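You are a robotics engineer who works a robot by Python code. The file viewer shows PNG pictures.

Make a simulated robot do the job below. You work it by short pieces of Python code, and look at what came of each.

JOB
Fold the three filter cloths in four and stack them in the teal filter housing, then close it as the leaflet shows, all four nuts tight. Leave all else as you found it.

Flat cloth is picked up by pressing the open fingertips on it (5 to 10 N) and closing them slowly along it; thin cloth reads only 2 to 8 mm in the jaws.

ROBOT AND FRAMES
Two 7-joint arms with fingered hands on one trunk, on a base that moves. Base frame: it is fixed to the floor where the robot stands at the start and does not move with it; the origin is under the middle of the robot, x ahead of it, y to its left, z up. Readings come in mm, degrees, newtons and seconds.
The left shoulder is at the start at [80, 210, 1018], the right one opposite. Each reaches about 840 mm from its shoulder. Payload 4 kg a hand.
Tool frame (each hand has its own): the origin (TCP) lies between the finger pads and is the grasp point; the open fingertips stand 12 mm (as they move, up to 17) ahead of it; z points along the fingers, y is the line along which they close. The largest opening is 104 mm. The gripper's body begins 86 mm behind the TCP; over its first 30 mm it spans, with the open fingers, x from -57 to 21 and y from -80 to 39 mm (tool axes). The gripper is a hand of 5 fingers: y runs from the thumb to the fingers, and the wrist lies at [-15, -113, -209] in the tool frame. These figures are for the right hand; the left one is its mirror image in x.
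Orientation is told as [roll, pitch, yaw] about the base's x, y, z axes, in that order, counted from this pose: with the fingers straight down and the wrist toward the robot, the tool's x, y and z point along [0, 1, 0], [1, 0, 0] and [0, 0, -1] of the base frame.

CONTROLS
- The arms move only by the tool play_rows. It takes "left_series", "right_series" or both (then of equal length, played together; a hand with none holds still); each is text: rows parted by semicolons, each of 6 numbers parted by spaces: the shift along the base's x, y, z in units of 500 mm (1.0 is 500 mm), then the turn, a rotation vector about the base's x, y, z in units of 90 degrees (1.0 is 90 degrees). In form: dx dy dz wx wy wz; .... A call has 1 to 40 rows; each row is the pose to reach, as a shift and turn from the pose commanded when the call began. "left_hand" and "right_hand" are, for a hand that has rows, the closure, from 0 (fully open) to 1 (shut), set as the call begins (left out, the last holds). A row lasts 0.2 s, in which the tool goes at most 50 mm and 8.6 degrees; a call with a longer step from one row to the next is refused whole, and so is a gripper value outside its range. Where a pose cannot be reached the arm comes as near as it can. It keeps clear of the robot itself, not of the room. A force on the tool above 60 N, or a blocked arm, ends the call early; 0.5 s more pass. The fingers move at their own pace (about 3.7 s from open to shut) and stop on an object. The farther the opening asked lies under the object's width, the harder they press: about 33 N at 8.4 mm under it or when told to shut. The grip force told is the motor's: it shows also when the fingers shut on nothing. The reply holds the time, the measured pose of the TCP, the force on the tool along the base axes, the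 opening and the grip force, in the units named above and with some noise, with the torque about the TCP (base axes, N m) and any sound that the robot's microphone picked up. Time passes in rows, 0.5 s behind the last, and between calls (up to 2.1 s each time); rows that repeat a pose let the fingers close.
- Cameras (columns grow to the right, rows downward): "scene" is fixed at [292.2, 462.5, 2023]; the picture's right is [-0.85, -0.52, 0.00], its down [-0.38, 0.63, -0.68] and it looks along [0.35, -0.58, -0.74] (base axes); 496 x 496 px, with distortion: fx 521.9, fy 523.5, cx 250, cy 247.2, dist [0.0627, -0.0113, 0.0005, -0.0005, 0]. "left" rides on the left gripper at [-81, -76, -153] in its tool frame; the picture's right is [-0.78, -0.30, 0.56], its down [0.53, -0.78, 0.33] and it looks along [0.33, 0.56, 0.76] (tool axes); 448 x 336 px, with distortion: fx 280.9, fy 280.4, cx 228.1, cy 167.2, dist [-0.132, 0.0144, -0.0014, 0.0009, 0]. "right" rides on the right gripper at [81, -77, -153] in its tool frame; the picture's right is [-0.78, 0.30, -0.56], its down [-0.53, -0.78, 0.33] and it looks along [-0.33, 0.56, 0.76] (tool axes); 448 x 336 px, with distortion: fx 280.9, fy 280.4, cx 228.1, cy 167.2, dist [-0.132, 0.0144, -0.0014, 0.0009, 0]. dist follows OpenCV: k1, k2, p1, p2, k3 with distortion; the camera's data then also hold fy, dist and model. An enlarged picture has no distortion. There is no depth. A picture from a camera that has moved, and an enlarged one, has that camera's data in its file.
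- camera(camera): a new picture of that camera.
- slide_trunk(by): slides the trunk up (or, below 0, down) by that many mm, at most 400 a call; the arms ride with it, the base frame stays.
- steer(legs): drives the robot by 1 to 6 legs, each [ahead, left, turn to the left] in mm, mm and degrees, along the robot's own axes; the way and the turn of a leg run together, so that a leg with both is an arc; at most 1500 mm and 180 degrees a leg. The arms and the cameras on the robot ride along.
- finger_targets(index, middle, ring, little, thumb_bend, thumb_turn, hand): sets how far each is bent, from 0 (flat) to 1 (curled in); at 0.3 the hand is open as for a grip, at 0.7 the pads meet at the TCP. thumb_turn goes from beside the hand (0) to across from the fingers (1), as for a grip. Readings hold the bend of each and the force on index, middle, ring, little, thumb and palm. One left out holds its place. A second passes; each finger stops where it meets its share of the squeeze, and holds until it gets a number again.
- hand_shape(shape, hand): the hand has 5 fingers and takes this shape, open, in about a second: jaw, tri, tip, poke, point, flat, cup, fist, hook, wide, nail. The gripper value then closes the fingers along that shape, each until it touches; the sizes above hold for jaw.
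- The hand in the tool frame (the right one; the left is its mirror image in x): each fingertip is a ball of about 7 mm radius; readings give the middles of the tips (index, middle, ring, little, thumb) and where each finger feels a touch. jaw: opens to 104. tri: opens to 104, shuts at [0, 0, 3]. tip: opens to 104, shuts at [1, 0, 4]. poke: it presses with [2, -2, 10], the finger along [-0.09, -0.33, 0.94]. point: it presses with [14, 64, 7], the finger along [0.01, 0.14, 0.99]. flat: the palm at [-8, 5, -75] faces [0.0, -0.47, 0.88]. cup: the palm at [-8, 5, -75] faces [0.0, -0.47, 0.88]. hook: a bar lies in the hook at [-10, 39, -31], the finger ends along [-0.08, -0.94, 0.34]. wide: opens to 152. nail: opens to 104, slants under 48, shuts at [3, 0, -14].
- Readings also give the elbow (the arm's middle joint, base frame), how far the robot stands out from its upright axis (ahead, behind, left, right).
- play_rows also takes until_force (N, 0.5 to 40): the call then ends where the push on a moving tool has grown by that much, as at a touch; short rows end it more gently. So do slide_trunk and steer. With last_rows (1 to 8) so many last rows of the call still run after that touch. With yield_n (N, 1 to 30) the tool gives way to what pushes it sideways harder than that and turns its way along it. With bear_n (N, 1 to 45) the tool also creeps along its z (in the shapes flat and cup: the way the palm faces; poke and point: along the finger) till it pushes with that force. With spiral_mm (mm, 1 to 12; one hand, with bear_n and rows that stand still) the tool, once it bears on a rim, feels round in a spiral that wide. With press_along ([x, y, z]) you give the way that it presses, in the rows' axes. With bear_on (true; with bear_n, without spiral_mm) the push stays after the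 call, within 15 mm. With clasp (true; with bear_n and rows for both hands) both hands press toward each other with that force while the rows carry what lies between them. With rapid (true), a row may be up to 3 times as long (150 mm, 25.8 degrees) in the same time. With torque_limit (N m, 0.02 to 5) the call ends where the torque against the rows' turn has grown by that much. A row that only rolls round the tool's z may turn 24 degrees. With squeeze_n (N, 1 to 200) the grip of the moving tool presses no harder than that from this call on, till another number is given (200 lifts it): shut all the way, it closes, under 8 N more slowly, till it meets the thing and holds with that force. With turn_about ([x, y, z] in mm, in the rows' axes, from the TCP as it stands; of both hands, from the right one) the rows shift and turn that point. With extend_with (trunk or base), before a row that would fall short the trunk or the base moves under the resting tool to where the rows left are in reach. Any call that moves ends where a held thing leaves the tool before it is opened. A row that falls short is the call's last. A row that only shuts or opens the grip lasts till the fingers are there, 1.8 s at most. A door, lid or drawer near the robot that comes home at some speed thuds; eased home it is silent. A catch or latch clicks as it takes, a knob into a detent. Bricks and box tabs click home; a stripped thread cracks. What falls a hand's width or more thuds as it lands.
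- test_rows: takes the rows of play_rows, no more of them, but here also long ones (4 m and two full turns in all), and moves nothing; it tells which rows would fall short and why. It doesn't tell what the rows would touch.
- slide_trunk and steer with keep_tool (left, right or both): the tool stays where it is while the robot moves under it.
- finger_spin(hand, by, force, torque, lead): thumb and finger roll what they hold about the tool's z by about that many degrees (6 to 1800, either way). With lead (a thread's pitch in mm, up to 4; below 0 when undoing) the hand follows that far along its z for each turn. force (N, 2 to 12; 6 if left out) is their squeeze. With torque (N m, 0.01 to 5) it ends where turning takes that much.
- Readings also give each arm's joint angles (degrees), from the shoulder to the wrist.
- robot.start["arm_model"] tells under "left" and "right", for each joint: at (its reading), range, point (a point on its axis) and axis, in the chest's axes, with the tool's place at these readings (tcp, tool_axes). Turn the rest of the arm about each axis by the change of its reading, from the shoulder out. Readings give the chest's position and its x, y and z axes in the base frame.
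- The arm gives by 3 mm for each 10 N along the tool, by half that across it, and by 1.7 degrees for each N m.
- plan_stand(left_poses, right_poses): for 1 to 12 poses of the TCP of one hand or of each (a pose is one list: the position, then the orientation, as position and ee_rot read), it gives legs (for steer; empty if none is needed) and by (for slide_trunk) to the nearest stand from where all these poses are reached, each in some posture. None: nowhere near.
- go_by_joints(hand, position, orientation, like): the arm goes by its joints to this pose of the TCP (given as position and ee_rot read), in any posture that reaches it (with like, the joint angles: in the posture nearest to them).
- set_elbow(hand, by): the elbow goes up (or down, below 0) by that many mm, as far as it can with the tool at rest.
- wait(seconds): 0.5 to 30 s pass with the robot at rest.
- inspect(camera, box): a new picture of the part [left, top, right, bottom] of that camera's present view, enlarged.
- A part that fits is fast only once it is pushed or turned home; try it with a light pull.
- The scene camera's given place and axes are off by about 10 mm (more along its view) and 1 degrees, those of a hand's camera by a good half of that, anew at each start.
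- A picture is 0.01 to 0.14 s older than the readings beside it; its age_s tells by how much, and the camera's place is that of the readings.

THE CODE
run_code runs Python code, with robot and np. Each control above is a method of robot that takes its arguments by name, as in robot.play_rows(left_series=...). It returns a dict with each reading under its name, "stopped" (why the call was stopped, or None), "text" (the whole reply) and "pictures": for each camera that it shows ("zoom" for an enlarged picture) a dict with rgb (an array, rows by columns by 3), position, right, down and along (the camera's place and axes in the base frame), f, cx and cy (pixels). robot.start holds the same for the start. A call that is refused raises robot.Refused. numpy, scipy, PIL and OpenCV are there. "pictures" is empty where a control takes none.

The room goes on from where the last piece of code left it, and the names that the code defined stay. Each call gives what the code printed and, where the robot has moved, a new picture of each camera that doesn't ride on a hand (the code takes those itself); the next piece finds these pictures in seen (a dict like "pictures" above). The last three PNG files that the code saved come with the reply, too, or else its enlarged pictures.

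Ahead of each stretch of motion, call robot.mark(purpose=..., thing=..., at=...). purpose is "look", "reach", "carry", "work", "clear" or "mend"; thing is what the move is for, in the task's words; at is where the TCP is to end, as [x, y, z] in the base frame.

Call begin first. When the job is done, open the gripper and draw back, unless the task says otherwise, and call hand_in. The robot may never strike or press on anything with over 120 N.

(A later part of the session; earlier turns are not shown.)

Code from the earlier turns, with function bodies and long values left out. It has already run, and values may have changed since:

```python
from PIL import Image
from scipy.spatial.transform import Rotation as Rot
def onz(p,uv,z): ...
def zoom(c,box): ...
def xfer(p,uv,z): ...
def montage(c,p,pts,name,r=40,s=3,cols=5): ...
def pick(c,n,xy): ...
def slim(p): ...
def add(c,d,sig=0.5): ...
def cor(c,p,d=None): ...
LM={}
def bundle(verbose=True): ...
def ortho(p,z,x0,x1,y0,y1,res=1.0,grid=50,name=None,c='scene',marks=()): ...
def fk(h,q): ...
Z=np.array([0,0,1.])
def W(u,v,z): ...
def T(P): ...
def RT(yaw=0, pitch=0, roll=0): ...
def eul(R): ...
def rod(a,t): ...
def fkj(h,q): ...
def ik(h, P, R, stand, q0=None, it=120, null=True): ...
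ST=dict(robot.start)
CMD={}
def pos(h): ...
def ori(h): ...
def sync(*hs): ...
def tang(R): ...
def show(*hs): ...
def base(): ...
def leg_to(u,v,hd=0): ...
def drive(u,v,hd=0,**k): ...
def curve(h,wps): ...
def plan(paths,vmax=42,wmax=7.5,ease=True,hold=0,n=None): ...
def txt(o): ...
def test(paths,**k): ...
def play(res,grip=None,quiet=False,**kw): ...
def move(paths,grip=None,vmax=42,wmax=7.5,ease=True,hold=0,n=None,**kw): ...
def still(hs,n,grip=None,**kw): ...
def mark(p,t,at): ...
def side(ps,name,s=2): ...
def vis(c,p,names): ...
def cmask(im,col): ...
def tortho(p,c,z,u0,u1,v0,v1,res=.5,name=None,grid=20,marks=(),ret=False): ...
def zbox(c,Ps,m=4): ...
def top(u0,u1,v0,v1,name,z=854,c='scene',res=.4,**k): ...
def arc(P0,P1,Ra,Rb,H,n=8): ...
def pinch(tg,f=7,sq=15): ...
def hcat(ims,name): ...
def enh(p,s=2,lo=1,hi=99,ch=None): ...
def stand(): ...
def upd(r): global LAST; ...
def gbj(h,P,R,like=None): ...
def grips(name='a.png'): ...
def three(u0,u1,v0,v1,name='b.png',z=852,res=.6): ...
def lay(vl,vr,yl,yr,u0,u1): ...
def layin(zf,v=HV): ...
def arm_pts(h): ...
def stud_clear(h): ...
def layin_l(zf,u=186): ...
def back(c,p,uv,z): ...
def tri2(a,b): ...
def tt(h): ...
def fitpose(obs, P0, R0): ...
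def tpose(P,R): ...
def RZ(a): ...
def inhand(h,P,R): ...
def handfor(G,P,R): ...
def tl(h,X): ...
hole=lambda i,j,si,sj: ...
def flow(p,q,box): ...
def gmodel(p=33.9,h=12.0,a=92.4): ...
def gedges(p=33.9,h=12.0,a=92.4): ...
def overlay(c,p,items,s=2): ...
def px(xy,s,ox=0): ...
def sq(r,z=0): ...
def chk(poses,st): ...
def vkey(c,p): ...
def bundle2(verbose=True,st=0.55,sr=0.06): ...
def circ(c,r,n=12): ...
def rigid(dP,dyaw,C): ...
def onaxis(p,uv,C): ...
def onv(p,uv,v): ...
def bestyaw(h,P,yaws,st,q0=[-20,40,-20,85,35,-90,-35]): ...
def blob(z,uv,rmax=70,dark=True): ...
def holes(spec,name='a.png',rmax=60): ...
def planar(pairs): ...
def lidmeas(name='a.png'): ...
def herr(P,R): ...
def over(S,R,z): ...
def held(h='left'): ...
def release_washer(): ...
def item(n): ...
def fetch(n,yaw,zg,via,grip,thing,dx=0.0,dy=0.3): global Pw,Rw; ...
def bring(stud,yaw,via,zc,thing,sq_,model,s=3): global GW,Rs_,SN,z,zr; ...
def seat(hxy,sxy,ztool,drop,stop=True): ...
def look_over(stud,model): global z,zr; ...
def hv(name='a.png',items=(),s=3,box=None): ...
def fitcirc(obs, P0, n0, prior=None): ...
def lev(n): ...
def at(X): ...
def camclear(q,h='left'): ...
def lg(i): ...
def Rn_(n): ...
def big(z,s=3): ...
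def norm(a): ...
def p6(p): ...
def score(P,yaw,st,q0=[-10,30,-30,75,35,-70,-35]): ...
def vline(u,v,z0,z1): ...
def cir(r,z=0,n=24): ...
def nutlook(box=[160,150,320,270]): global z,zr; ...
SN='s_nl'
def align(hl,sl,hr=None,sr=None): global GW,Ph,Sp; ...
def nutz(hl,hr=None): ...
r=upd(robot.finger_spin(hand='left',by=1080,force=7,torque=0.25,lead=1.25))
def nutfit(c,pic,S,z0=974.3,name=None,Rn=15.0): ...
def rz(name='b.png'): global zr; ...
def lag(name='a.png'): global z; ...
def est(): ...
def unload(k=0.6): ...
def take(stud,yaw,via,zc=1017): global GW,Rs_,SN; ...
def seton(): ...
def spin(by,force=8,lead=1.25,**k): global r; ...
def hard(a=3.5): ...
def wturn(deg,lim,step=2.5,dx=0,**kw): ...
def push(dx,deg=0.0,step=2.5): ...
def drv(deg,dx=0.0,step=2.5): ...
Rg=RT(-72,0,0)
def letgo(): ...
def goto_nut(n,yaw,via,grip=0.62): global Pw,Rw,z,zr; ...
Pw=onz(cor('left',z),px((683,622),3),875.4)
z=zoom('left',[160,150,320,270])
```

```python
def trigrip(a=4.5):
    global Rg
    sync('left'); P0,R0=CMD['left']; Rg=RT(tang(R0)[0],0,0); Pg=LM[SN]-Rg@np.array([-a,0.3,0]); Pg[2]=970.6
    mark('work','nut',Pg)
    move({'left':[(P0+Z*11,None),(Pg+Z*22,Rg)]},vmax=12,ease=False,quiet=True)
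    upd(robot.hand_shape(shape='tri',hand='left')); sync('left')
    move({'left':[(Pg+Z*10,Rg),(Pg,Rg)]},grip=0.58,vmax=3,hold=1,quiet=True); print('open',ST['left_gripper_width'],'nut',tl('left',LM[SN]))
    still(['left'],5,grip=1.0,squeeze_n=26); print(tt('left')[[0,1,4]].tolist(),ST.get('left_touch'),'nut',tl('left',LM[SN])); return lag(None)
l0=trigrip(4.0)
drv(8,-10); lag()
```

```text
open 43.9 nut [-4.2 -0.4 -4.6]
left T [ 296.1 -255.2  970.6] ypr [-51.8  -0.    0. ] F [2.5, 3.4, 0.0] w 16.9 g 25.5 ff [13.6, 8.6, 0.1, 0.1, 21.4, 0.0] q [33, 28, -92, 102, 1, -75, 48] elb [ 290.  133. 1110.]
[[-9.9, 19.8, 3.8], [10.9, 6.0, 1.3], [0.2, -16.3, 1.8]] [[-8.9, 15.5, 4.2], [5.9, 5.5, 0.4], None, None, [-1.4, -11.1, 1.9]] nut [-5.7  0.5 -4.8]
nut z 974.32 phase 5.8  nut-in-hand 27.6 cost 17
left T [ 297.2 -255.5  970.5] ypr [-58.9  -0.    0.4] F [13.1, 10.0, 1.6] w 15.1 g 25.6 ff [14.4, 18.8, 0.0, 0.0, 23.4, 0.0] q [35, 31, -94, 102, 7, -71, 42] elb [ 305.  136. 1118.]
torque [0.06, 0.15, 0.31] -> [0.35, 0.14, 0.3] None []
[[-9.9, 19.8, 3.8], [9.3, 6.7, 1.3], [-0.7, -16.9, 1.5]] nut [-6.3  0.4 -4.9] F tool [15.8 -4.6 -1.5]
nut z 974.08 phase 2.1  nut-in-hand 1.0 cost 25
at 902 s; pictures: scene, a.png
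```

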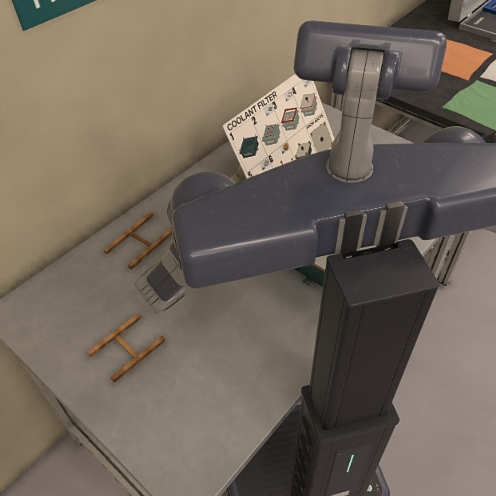

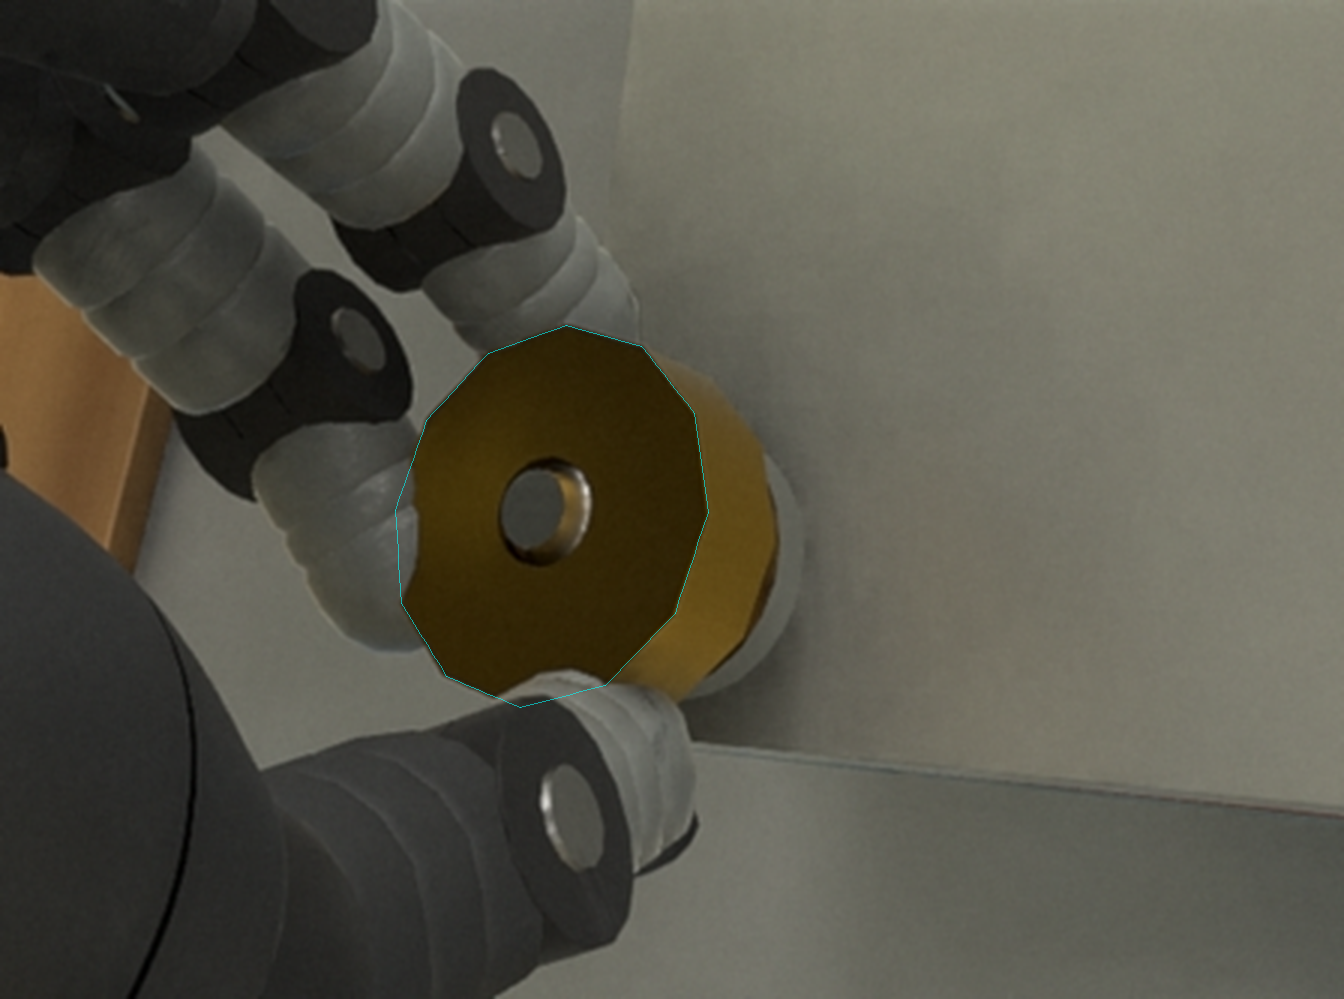

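```python
drv(10,-4); lag(); print(ST.get('left_touch'))
```

```text
left T [ 298.6 -255.9  970.1] ypr [-68.3  -0.2   0.9] F [20.9, 8.9, 0.5] w 15.1 g 25.9 ff [14.3, 33.2, 0.0, 0.1, 25.0, 0.0] q [37, 35, -95, 102, 14, -66, 33] elb [ 320.  143. 1128.]
torque [0.35, 0.14, 0.3] -> [0.33, -0.04, 0.44] None []
[[-9.4, 19.0, 3.7], [9.1, 4.9, 1.1], [-3.1, -16.8, 1.9]] nut [-7.2  0.5 -5.4] F tool [22.3 -4.4 -0.1]
nut z 973.94 phase 28.6  nut-in-hand 6.9 cost 26
[[-8.6, 14.6, 4.1], [4.3, 7.8, 1.8], None, None, [-2.8, -12.1, 1.6]]
at 903 s; pictures: scene, a.png
```

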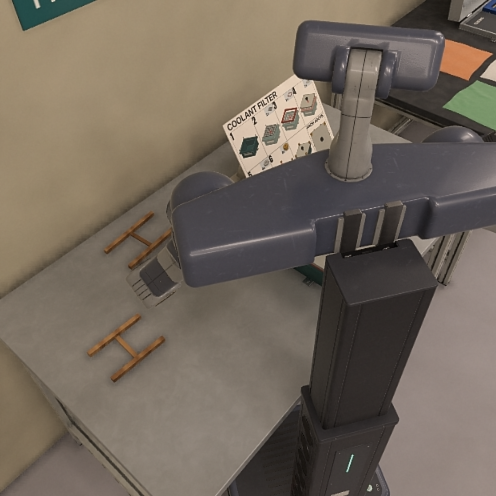

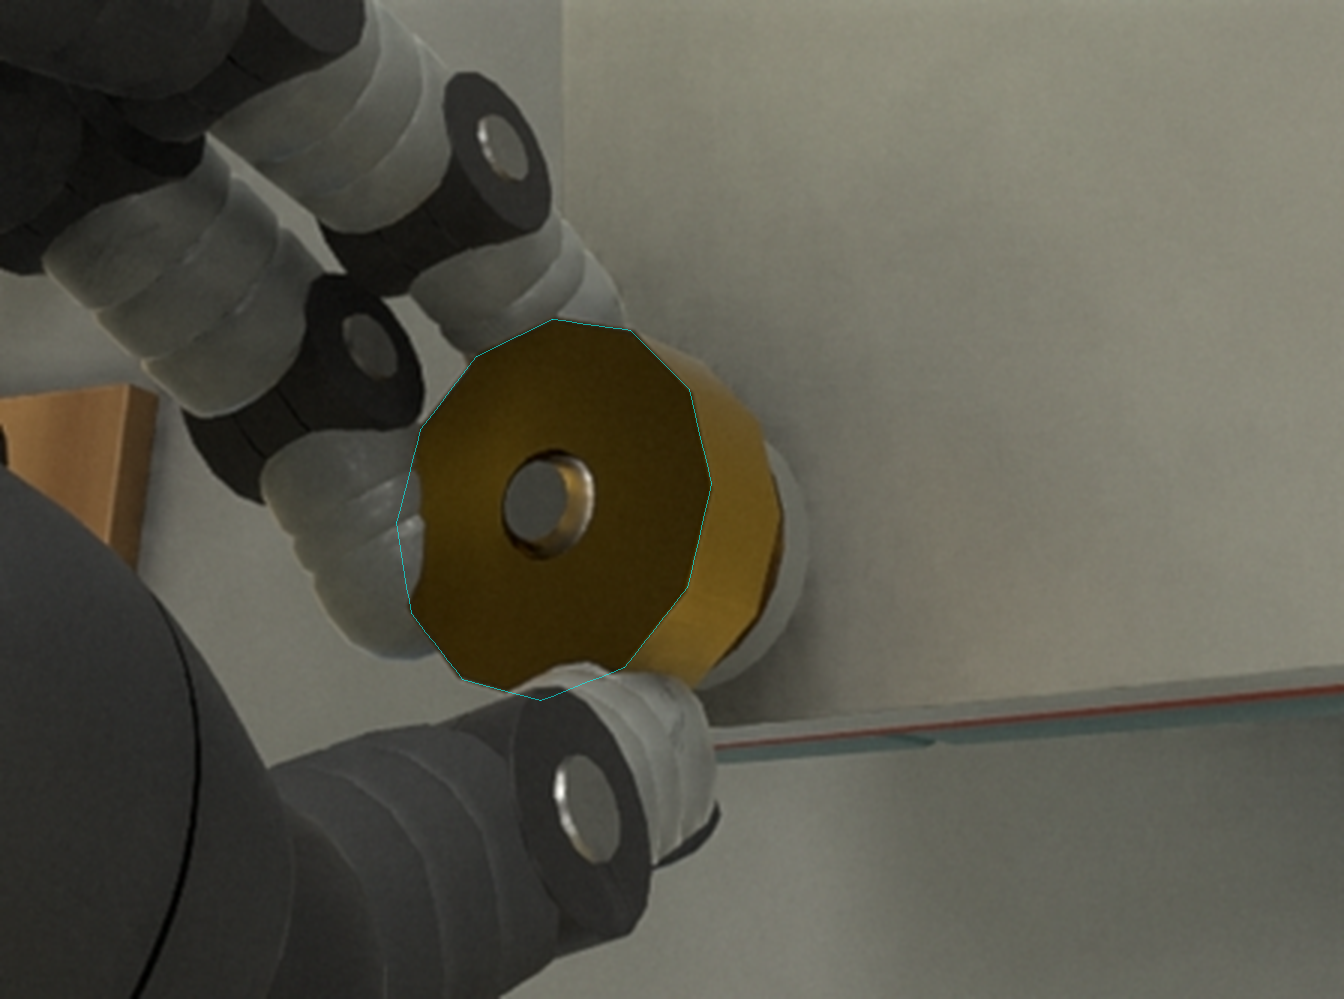

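```python
def est3():
    t=ST.get('left_touch'); S=tl('left',LM[SN])[:2]; Fh=(np.array(ST['left_force'])@ori('left'))[:2]; ff=ST['left_finger forces']
    if any(t[i] is None for i in (0,1,4)): print('contact missing'); return
    c=[np.array(t[i][:2])-S for i in (0,1,4)]; n=[x/np.linalg.norm(x) for x in c]; tg=[np.array([-x[1],x[0]]) for x in n]
    ft=np.array([-1.1*(tt('left')[4][0]),0.]); ft[1]=(ff[4]+ft[0]*n[2][0])/-n[2][1]
    Tt=np.linalg.solve(np.column_stack(tg[:2]),-Fh-ft+ff[0]*n[0]+ff[1]*n[1])
    print('est torque %.2f'%((Tt[0]*np.linalg.norm(c[0])+Tt[1]*np.linalg.norm(c[1])+np.cross(c[2],ft))/1000),Tt.round(1),[x.round(1).tolist() for x in c])
est3()
drv(10,-3); lag(); est3()
```

```text
est torque 0.21 [-6.1  9.7] [[-1.4, 14.1], [11.5, 7.3], [4.4, -12.6]]
left T [ 299.2 -256.7  970. ] ypr [-78.1  -0.1   0.9] F [25.5, 2.9, 0.8] w 15.4 g 26.1 ff [14.5, 34.5, 0.0, 0.0, 24.2, 0.0] q [38, 40, -98, 102, 24, -60, 24] elb [ 341.  150. 1145.]
torque [0.33, -0.04, 0.44] -> [0.21, 0.07, 0.32] None []
[[-8.9, 20.3, 4.2], [9.1, 4.9, 1.1], [-4.3, -15.4, 1.9]] nut [-7.5  0.9 -5.5] F tool [25.6 -2.  -0.4]
nut z 973.60 phase 19.4  nut-in-hand 7.5 cost 27
est torque 0.20 [-1.7  5.9] [[-1.5, 14.4], [13.2, 6.5], [3.1, -12.4]]
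at 904 s; pictures: scene, a.png
```

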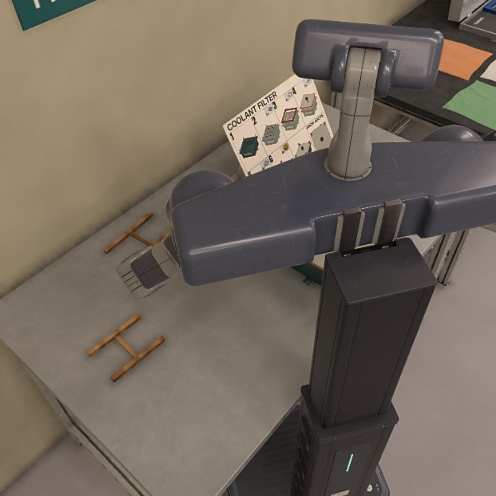

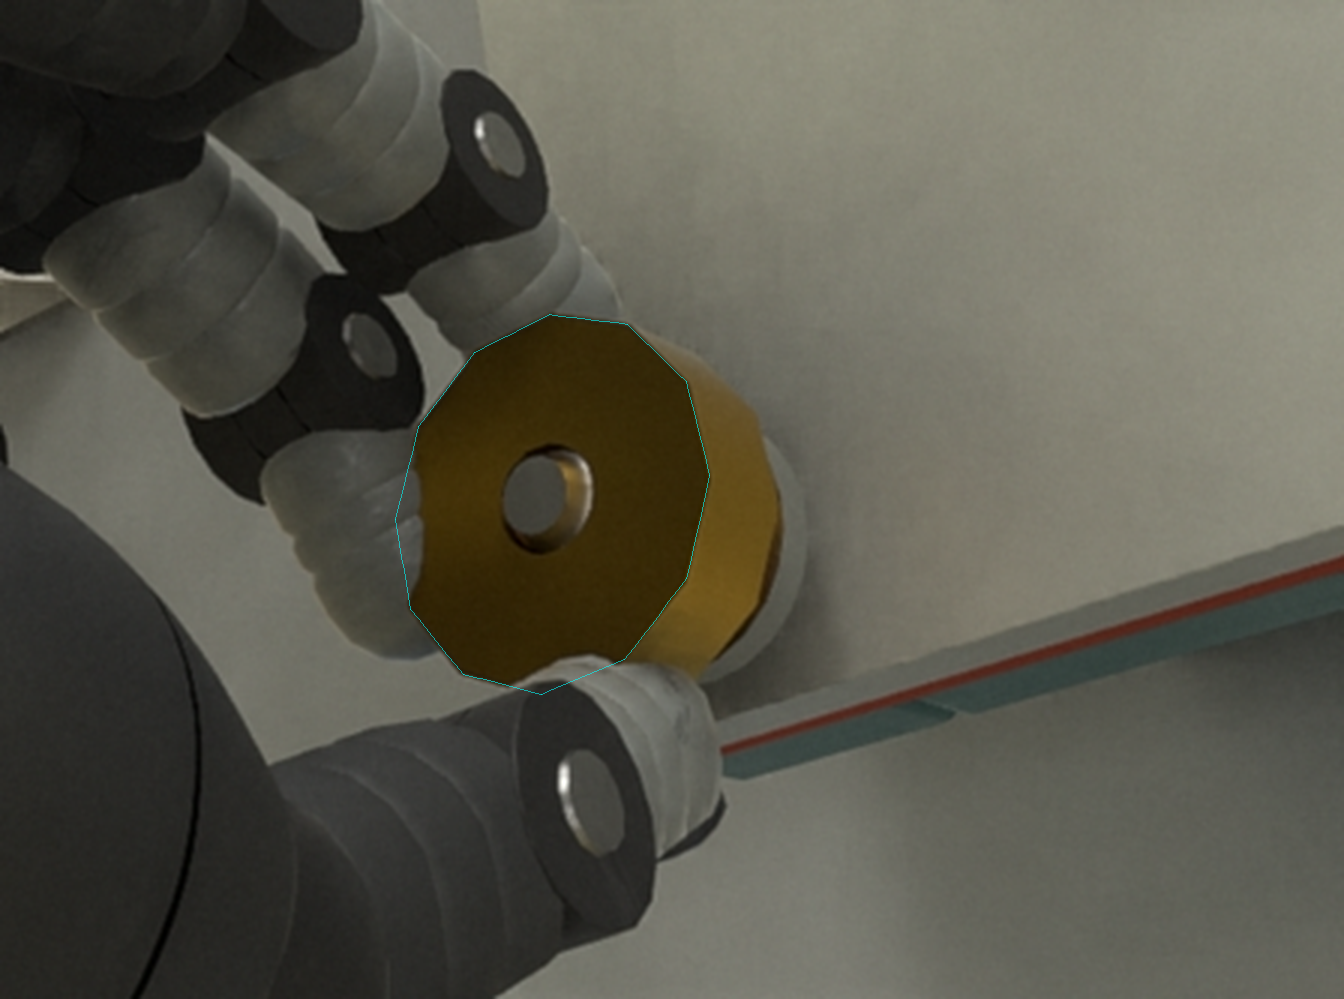

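```python
l=7.5
for k in range(3):
    drv(10,0); l2=lag(); est3()
    dl=(l2-l+15)%30-15; l=l2
    if ST['stopped'] or dl>3.5: break
```

```text
left T [ 299.8 -257.   969.9] ypr [-88.1  -0.1   1.1] F [28.2, -4.9, 0.3] w 15.8 g 25.6 ff [16.1, 38.7, 0.0, 0.1, 22.7, 0.0] q [39, 45, -99, 100, 35, -55, 13] elb [ 360.  152. 1163.]
torque [0.21, 0.07, 0.32] -> [0.31, 0.14, 0.45] None []
[[-8.8, 21.7, 4.1], [8.8, 5.7, 1.1], [-4.3, -15.4, 1.9]] nut [-7.7  1.8 -5.6] F tool [28.6  1.   0.2]
nut z 973.64 phase 11.5  nut-in-hand 9.6 cost 30
est torque 0.22 [-4.  9.] [[-1.1, 15.1], [13.2, 6.9], [3.3, -12.6]]
left T [ 301.  -257.5  969.7] ypr [-97.9  -0.    1.2] F [29.5, -8.8, -0.4] w 15.8 g 26.4 ff [17.4, 39.6, 0.1, 0.1, 23.8, 0.0] q [38, 49, -100, 98, 47, -50, 0] elb [ 377.  152. 1181.]
torque [0.31, 0.14, 0.45] -> [0.22, 0.32, 0.53] None []
[[-8.3, 21.9, 4.1], [9.4, 4.5, 1.4], [-7.4, -14.2, 2.6]] nut [-8.6  2.8 -5.9] F tool [30.8 -0.6  1. ]
nut z 973.31 phase 7.2  nut-in-hand 15.1 cost 32
est torque 0.27 [0.9 5.3] [[-1.0, 15.5], [14.7, 5.1], [2.6, -12.7]]
at 907 s; pictures: scene, a.png
```

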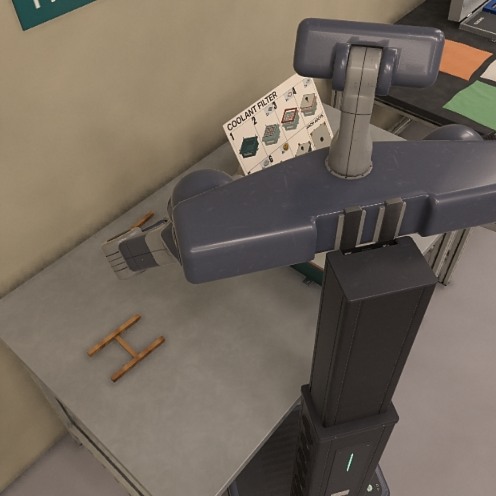

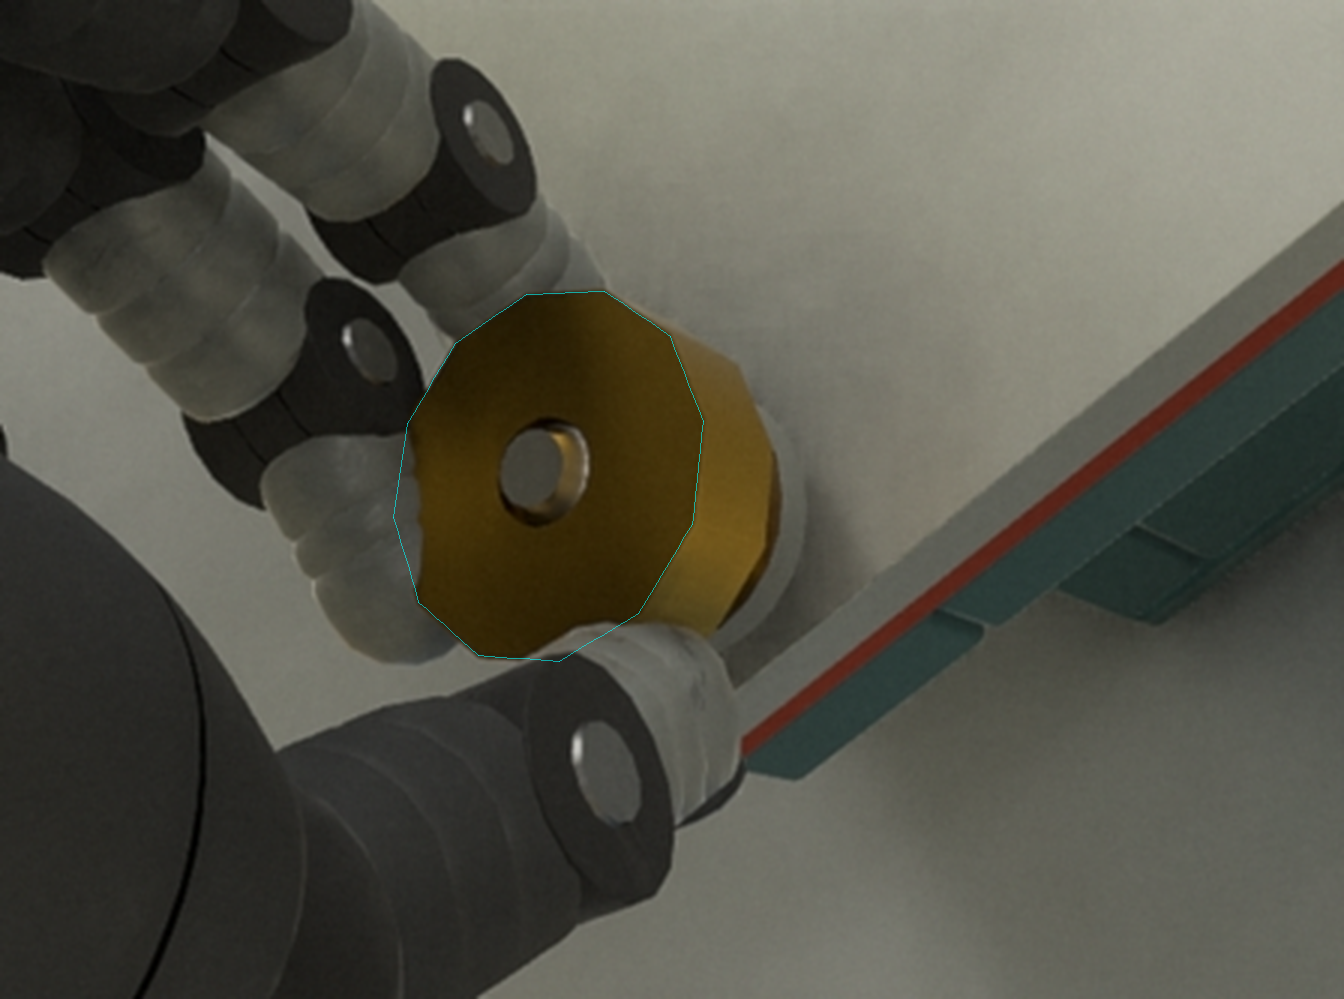

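```python
drv(7,-1.5); l2=lag(); est3()
```

```text
left T [ 301.7 -257.8  969.7] ypr [-1.047e+02  1.000e-01  1.200e+00] F [29.1, -12.5, 1.0] w 15.6 g 26.0 ff [18.7, 40.3, 0.0, 0.1, 24.3, 0.0] q [38, 53, -101, 96, 56, -48, -9] elb [ 389.  149. 1196.]
torque [0.22, 0.32, 0.53] -> [0.15, -0.01, 0.77] None []
[[-9.4, 22.9, 3.8], [9.4, 4.5, 1.4], [-7.1, -13.4, 2.0]] nut [-8.9  3.7 -5.9] F tool [31.7 -0.7 -0.3]
nut z 973.23 phase 26.7  nut-in-hand 11.4 cost 41
est torque 0.24 [-0.   5.4] [[-0.5, 15.6], [15.1, 4.6], [2.2, -13.0]]
at 908 s; pictures: scene, a.png
```

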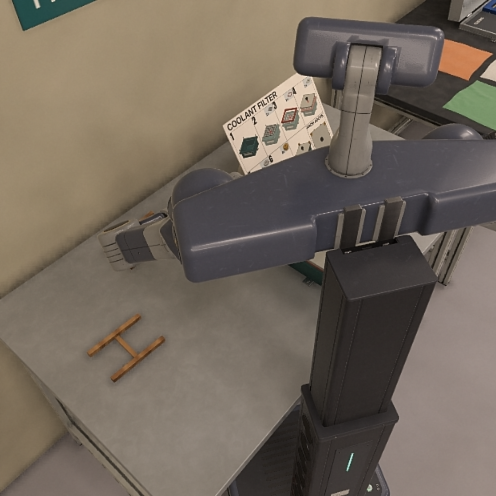

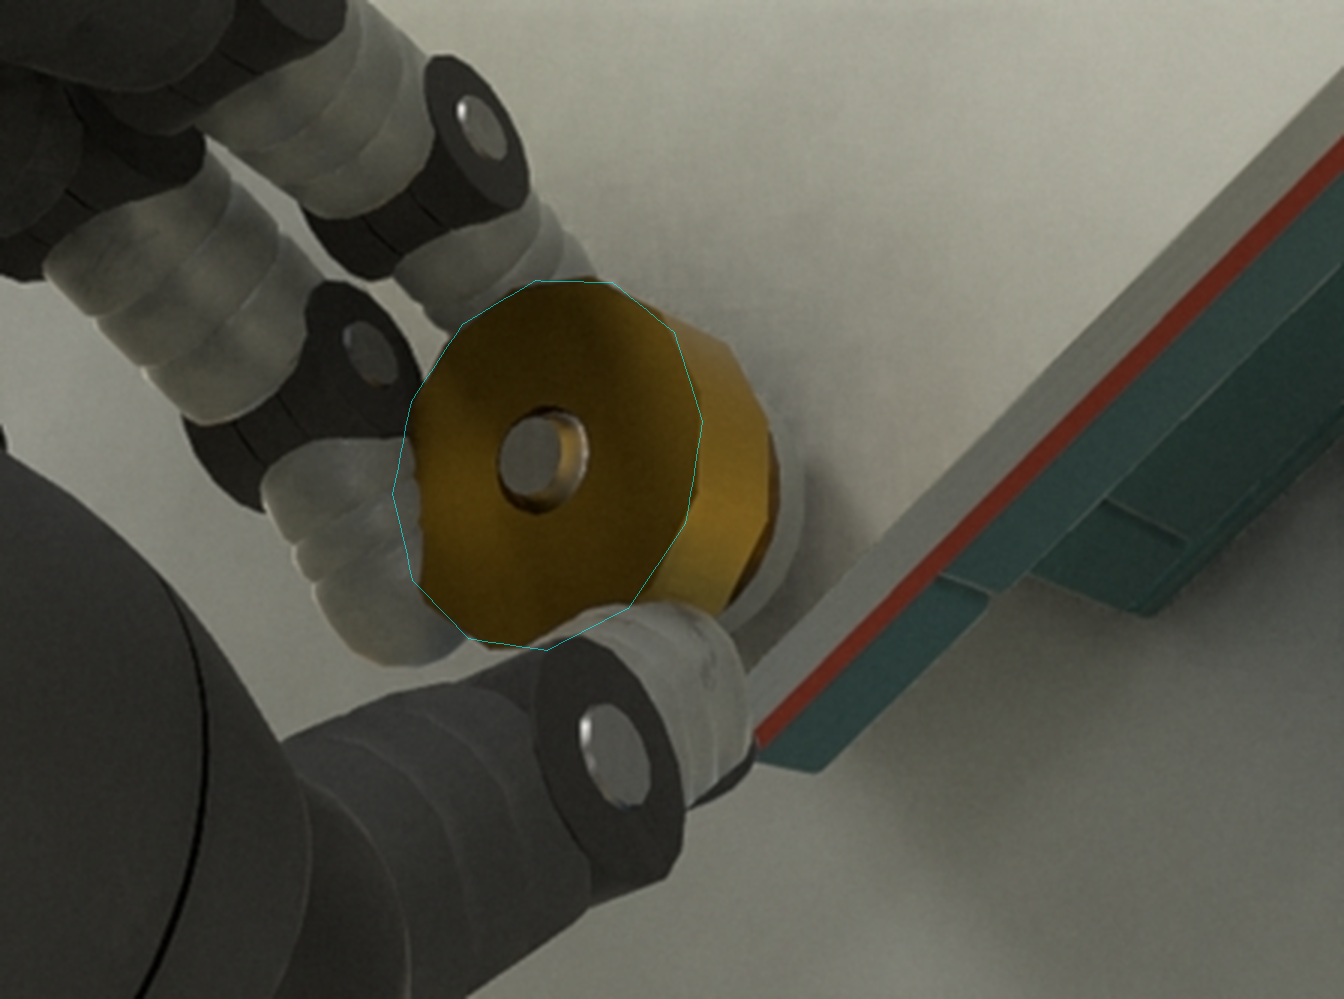

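```python
def ph(pts,zz=974.0,hole=None):
    L_=cor('left',z); C=T(onz(L_,px(hole,3),zz))
    print([round(float(np.degrees(np.arctan2(*(T(onz(L_,px(p,3),zz))-C)[[1,0]]))%30),1) for p in pts])
ph([(594,277),(662,315),(697,495),(492,649)],hole=(544,460))
Image.fromarray((255*(big(z)[240:700,360:820]/255)**0.65).astype('uint8')).resize((1150,1150),Image.LANCZOS).save('a.png')
print(rz())
```

```text
[5.3, 5.3, 5.3, 5.2]
(np.float64(973.89), np.float64(5.0), np.float64(0.34), np.float64(28.1))
at 908 s; pictures: a.png, b.png
```

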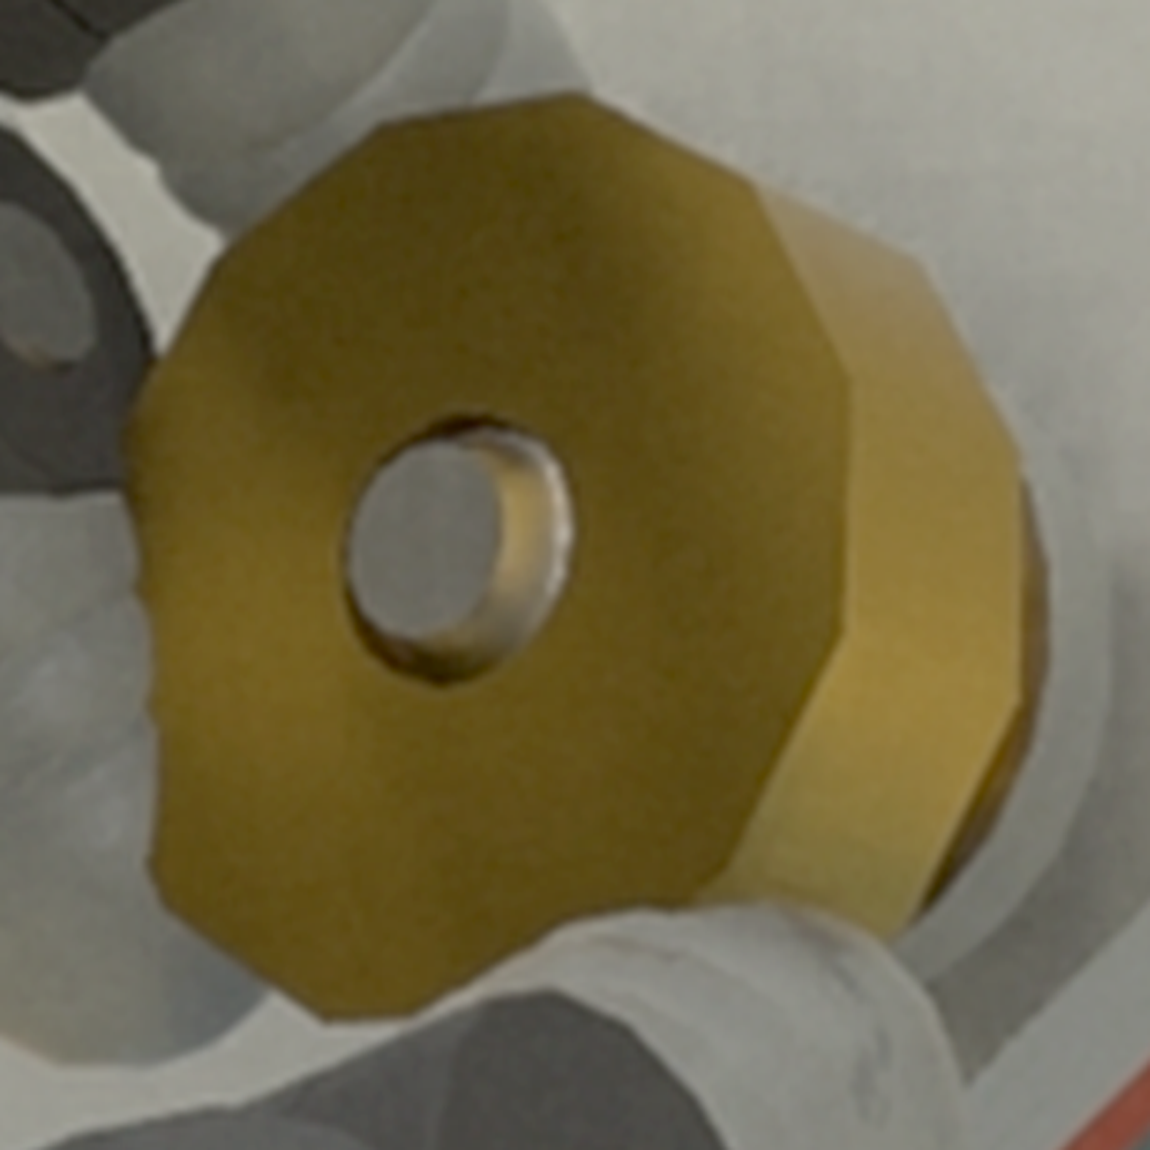

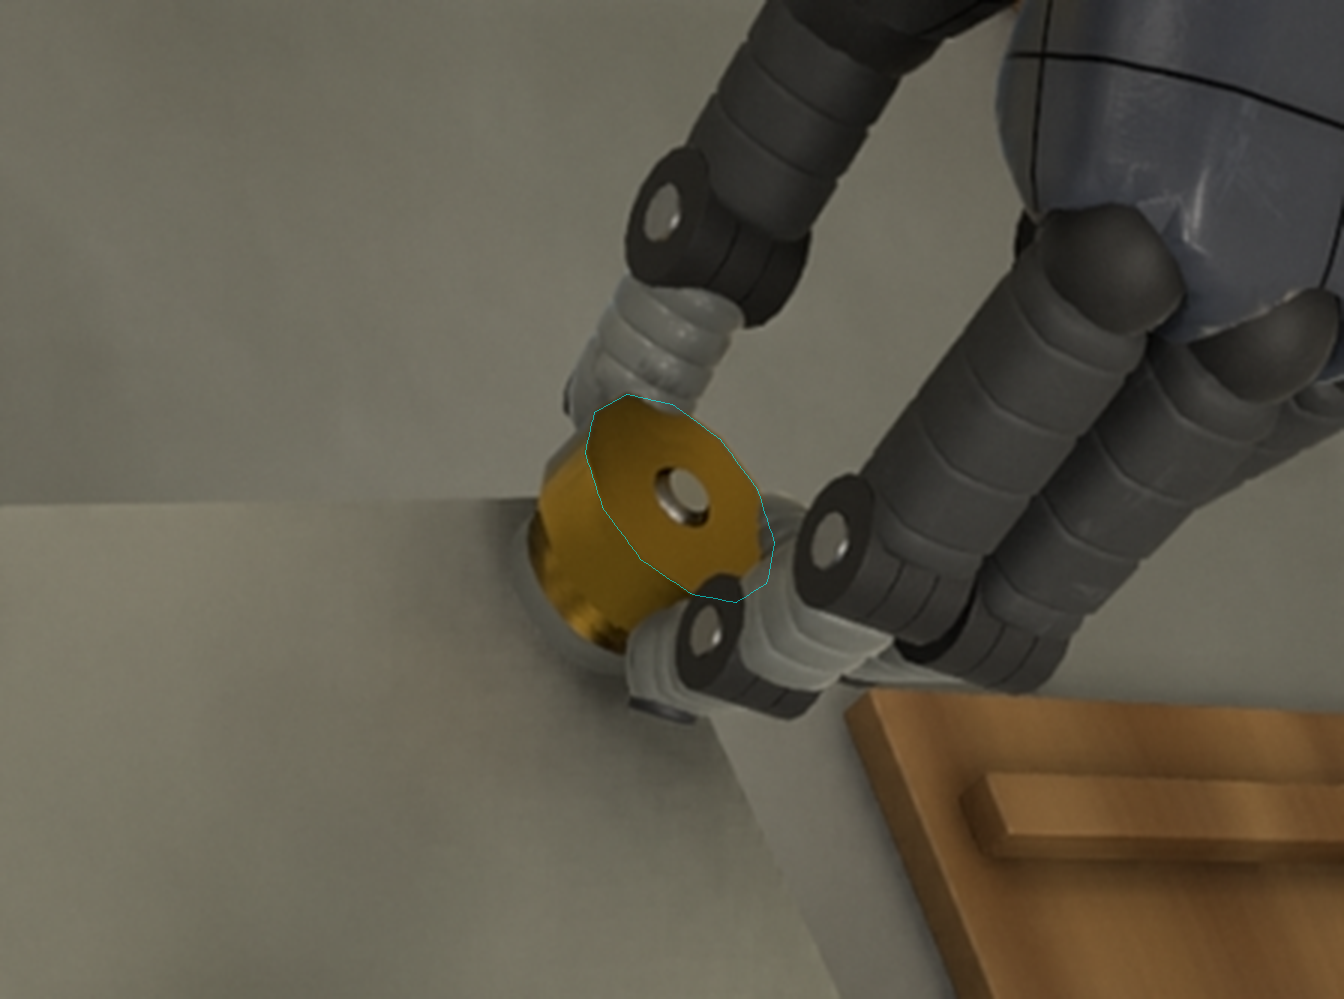

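```python
SN0=SN; SN='s_nl'
for k in range(3): print(rz('b.png'))
SN=SN0
```

```text
(np.float64(973.87), np.float64(7.7), np.float64(0.23), np.float64(2.3))
(np.float64(973.88), np.float64(7.7), np.float64(0.23), np.float64(2.4))
(np.float64(973.88), np.float64(6.6), np.float64(0.24), np.float64(2.3))
at 908 s; pictures: b.png
```

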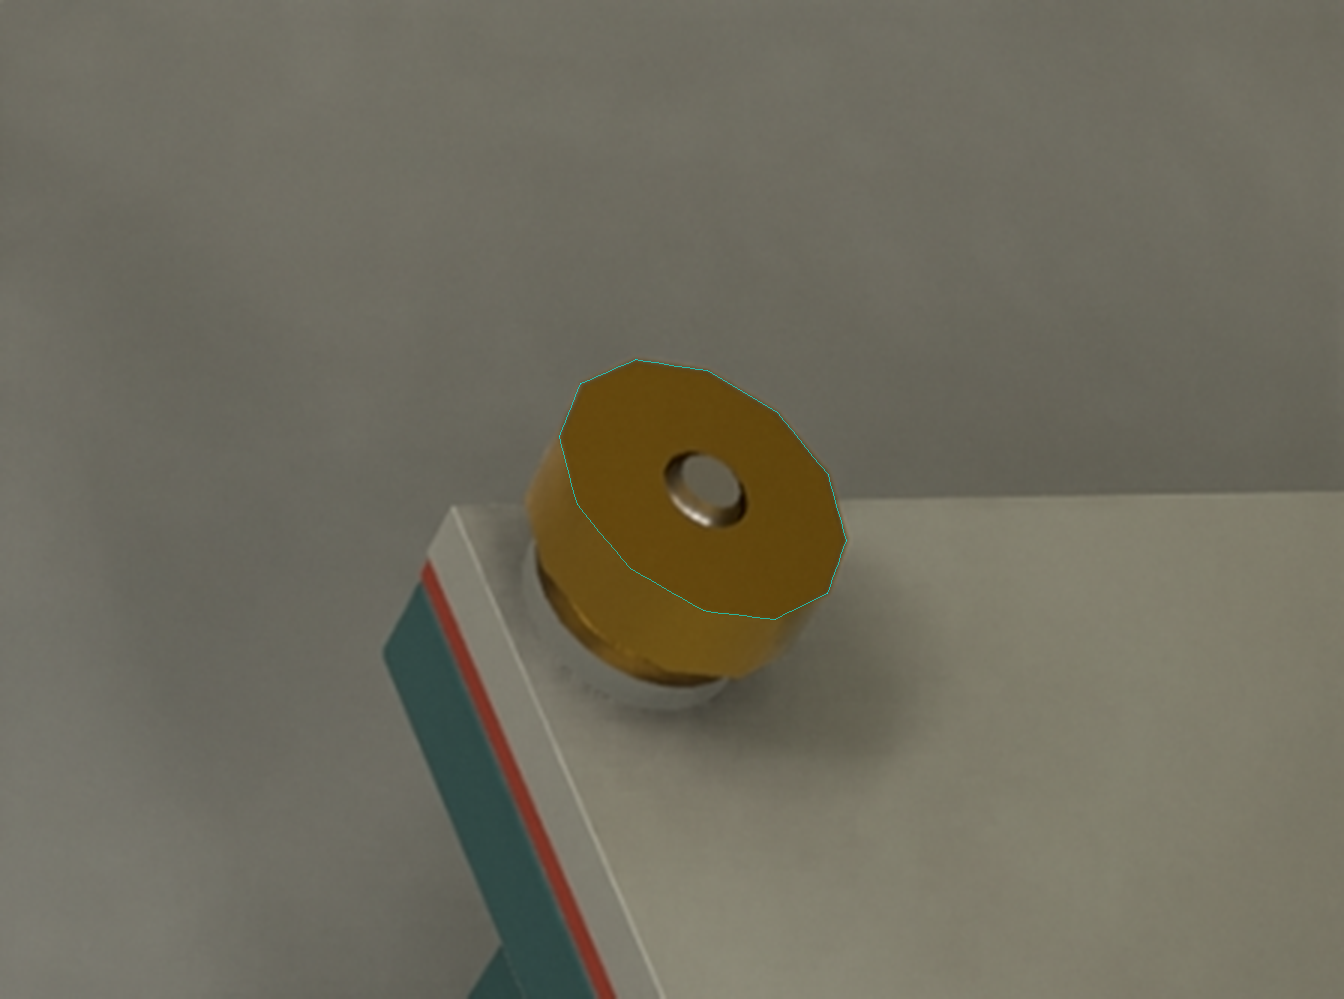

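```python
def drv(deg,dx=0.0,dy=0.0,step=2.5):
    n=int(np.ceil(max(abs(deg),abs(dx),abs(dy))/step)); e=CMD['left'][0]-LM[SN]; e[2]=0; ex=(CMD['left'][1]@np.array([dx,dy,0]))*[1,1,0]
    rows=np.array([np.concatenate([Rot.from_euler('z',-deg*t,degrees=True).apply(e+ex*t)-e,[0,0,-deg*t]]) for t in np.linspace(1/n,1,n)],float)
    t0=ST['left_ft_torque']; play({'left':rows}); print('torque',t0,'->',ST['left_ft_torque'],ST['stopped'],[l for l in ST['text'].split('\n') if 'sound' in l or 'heard' in l])
    print(tt('left')[[0,1,4]].tolist(),'nut',tl('left',LM[SN]),'F tool',(np.array(ST['left_force'])@ori('left')).round(1))
drv(5,0,6); lag(); est3(); print(rz())
```

```text
left T [ 301.6 -259.4  969.2] ypr [-109.9   -0.     1.2] F [35.5, -9.6, 0.3] w 15.4 g 26.1 ff [17.2, 42.2, 0.0, 0.0, 28.9, 0.0] q [36, 54, -100, 93, 62, -48, -17] elb [ 395.  142. 1203.]
torque [0.15, -0.01, 0.77] -> [0.32, 0.32, 0.39] None []
[[-8.7, 22.4, 3.9], [9.1, 2.1, 0.7], [-9.2, -14.8, 1.7]] nut [-9.   3.  -6.4] F tool [35.6 -9.2  0.4]
nut z 973.23 phase 4.8  nut-in-hand 24.7 cost 34
est torque 0.29 [3.1 6.2] [[0.0, 14.3], [14.7, 3.1], [0.3, -14.0]]
(np.float64(974.08), np.float64(5.0), np.float64(0.54), np.float64(28.6))
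at 909 s; pictures: scene, a.png, b.png
```

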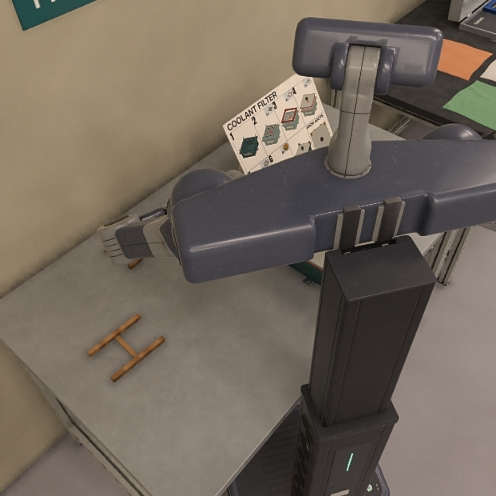

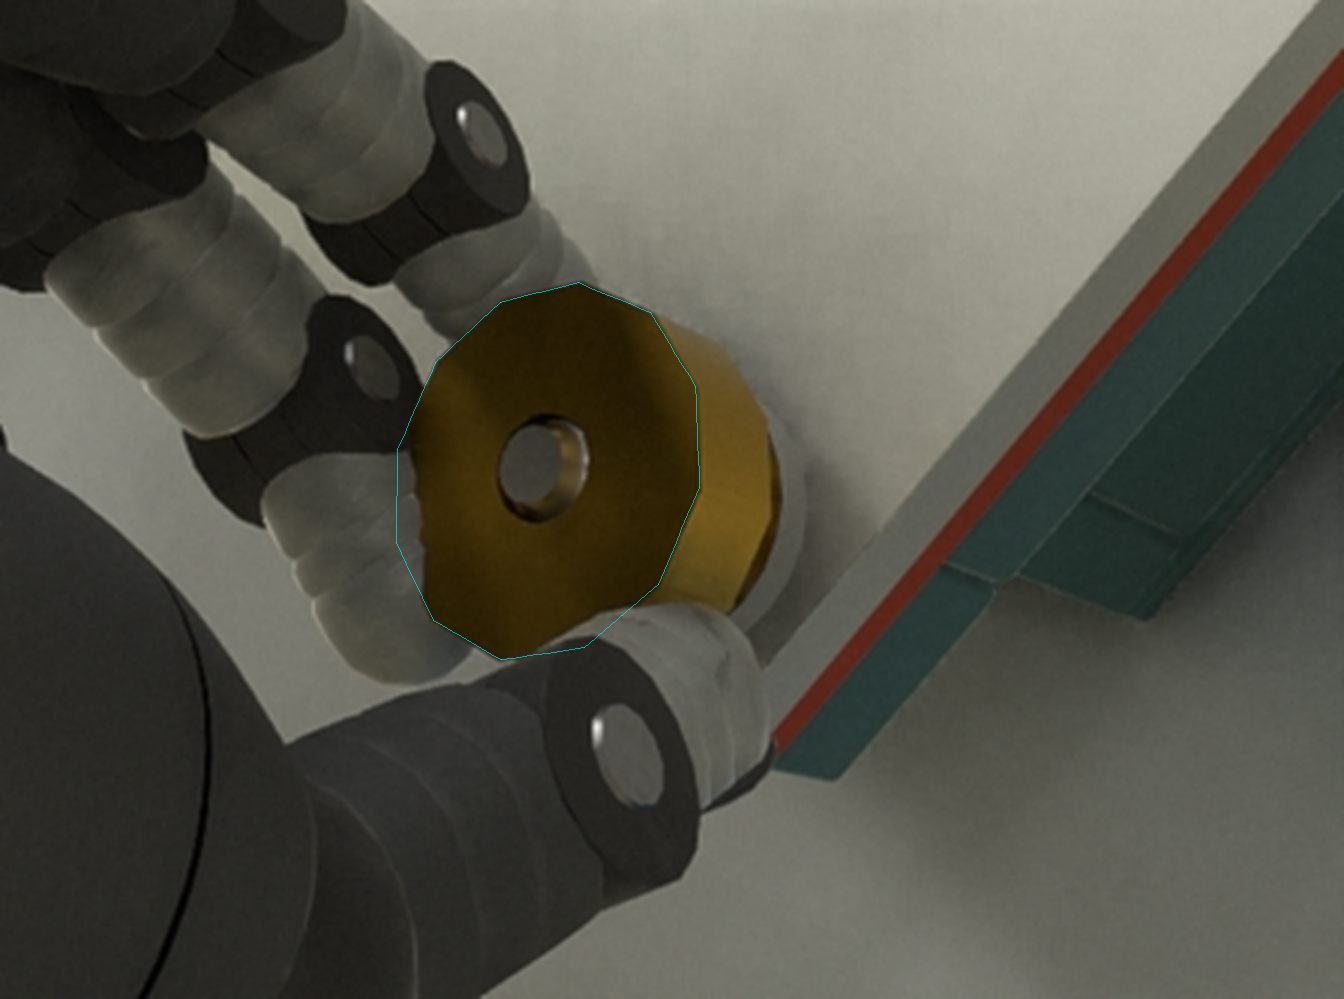

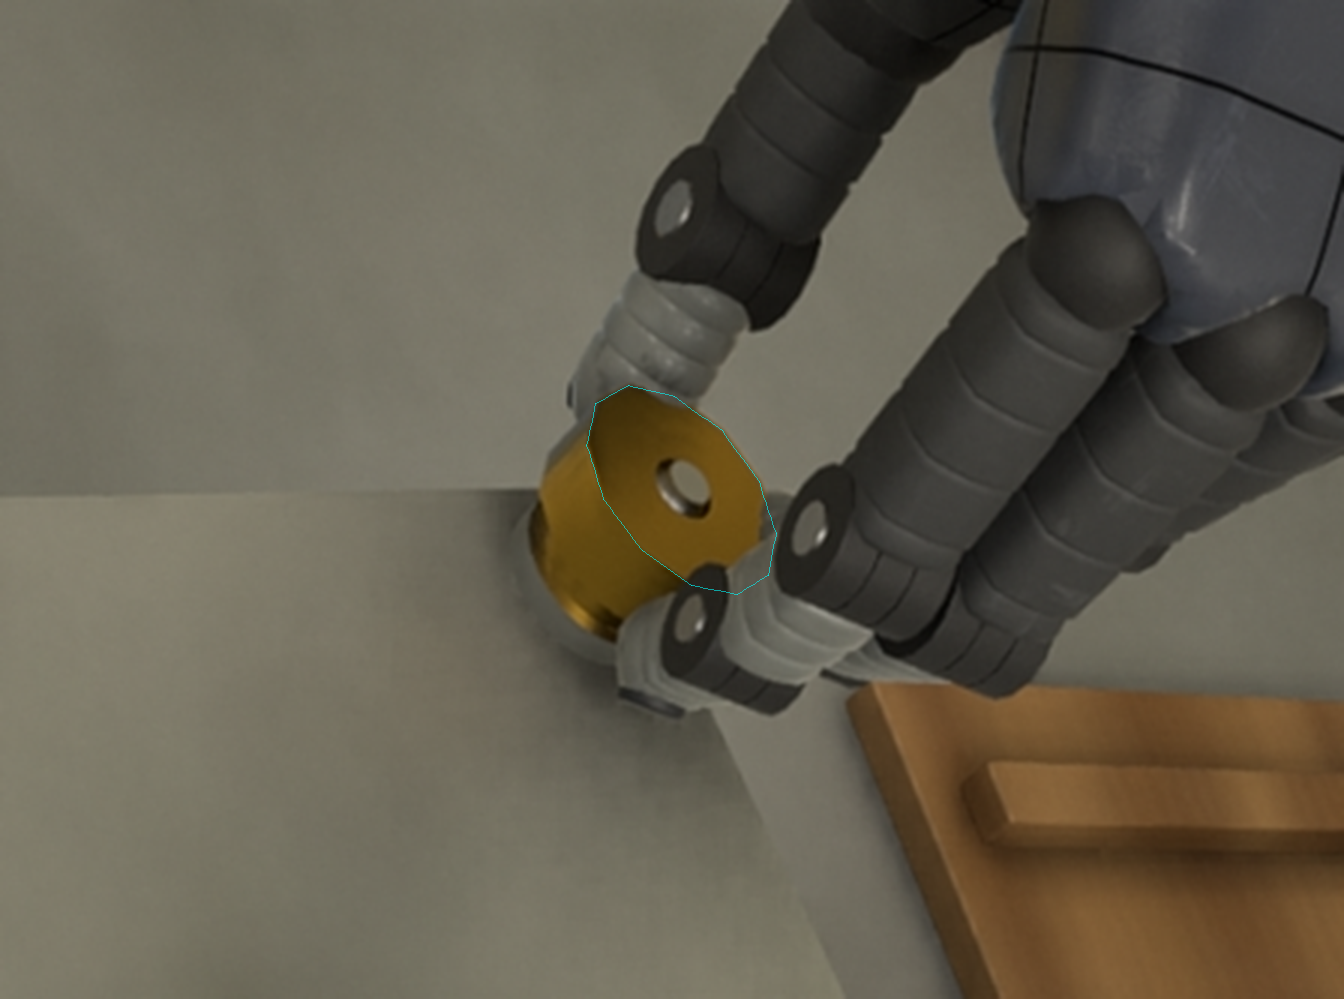

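```python
b=ST['left_bend']; print(b)
upd(robot.finger_targets(hand='left',middle=round(b[1]-0.05,3))); show('left')
print(ST['left_bend'],ST['left_ft_torque'],ST['stopped'],tt('left')[[0,1,4]].tolist(),'nut',tl('left',LM[SN]),'F tool',(np.array(ST['left_force'])@ori('left')).round(1))
lag(); est3(); print(rz())
```

```text
[0.58, 0.72, 1.0, 1.0, 0.62, 0.97]
left T [ 301.8 -258.7  969.7] ypr [-110.    -0.     1.3] F [35.7, -8.2, -0.9] w 22.2 g 38.0 ff [18.6, 34.9, 0.0, 0.0, 22.5, 0.0] q [36, 54, -100, 93, 62, -48, -17] elb [ 395.  143. 1203.]
[0.57, 0.71, 1.0, 1.0, 0.63, 0.97] [0.36, 0.21, 0.48] None [[-8.2, 23.6, 4.7], [9.3, 6.1, 1.2], [-8.7, -14.0, 2.0]] nut [-8.9  3.8 -5.9] F tool [ 35.  -10.6   1.7]
nut z 973.28 phase 2.2  nut-in-hand 22.2 cost 30
est torque 0.47 [ 7.9 13.7] [[-0.2, 15.2], [15.0, 3.0], [0.3, -14.1]]
(np.float64(973.76), np.float64(2.1), np.float64(0.56), np.float64(24.1))
at 910 s; pictures: scene, a.png, b.png
```

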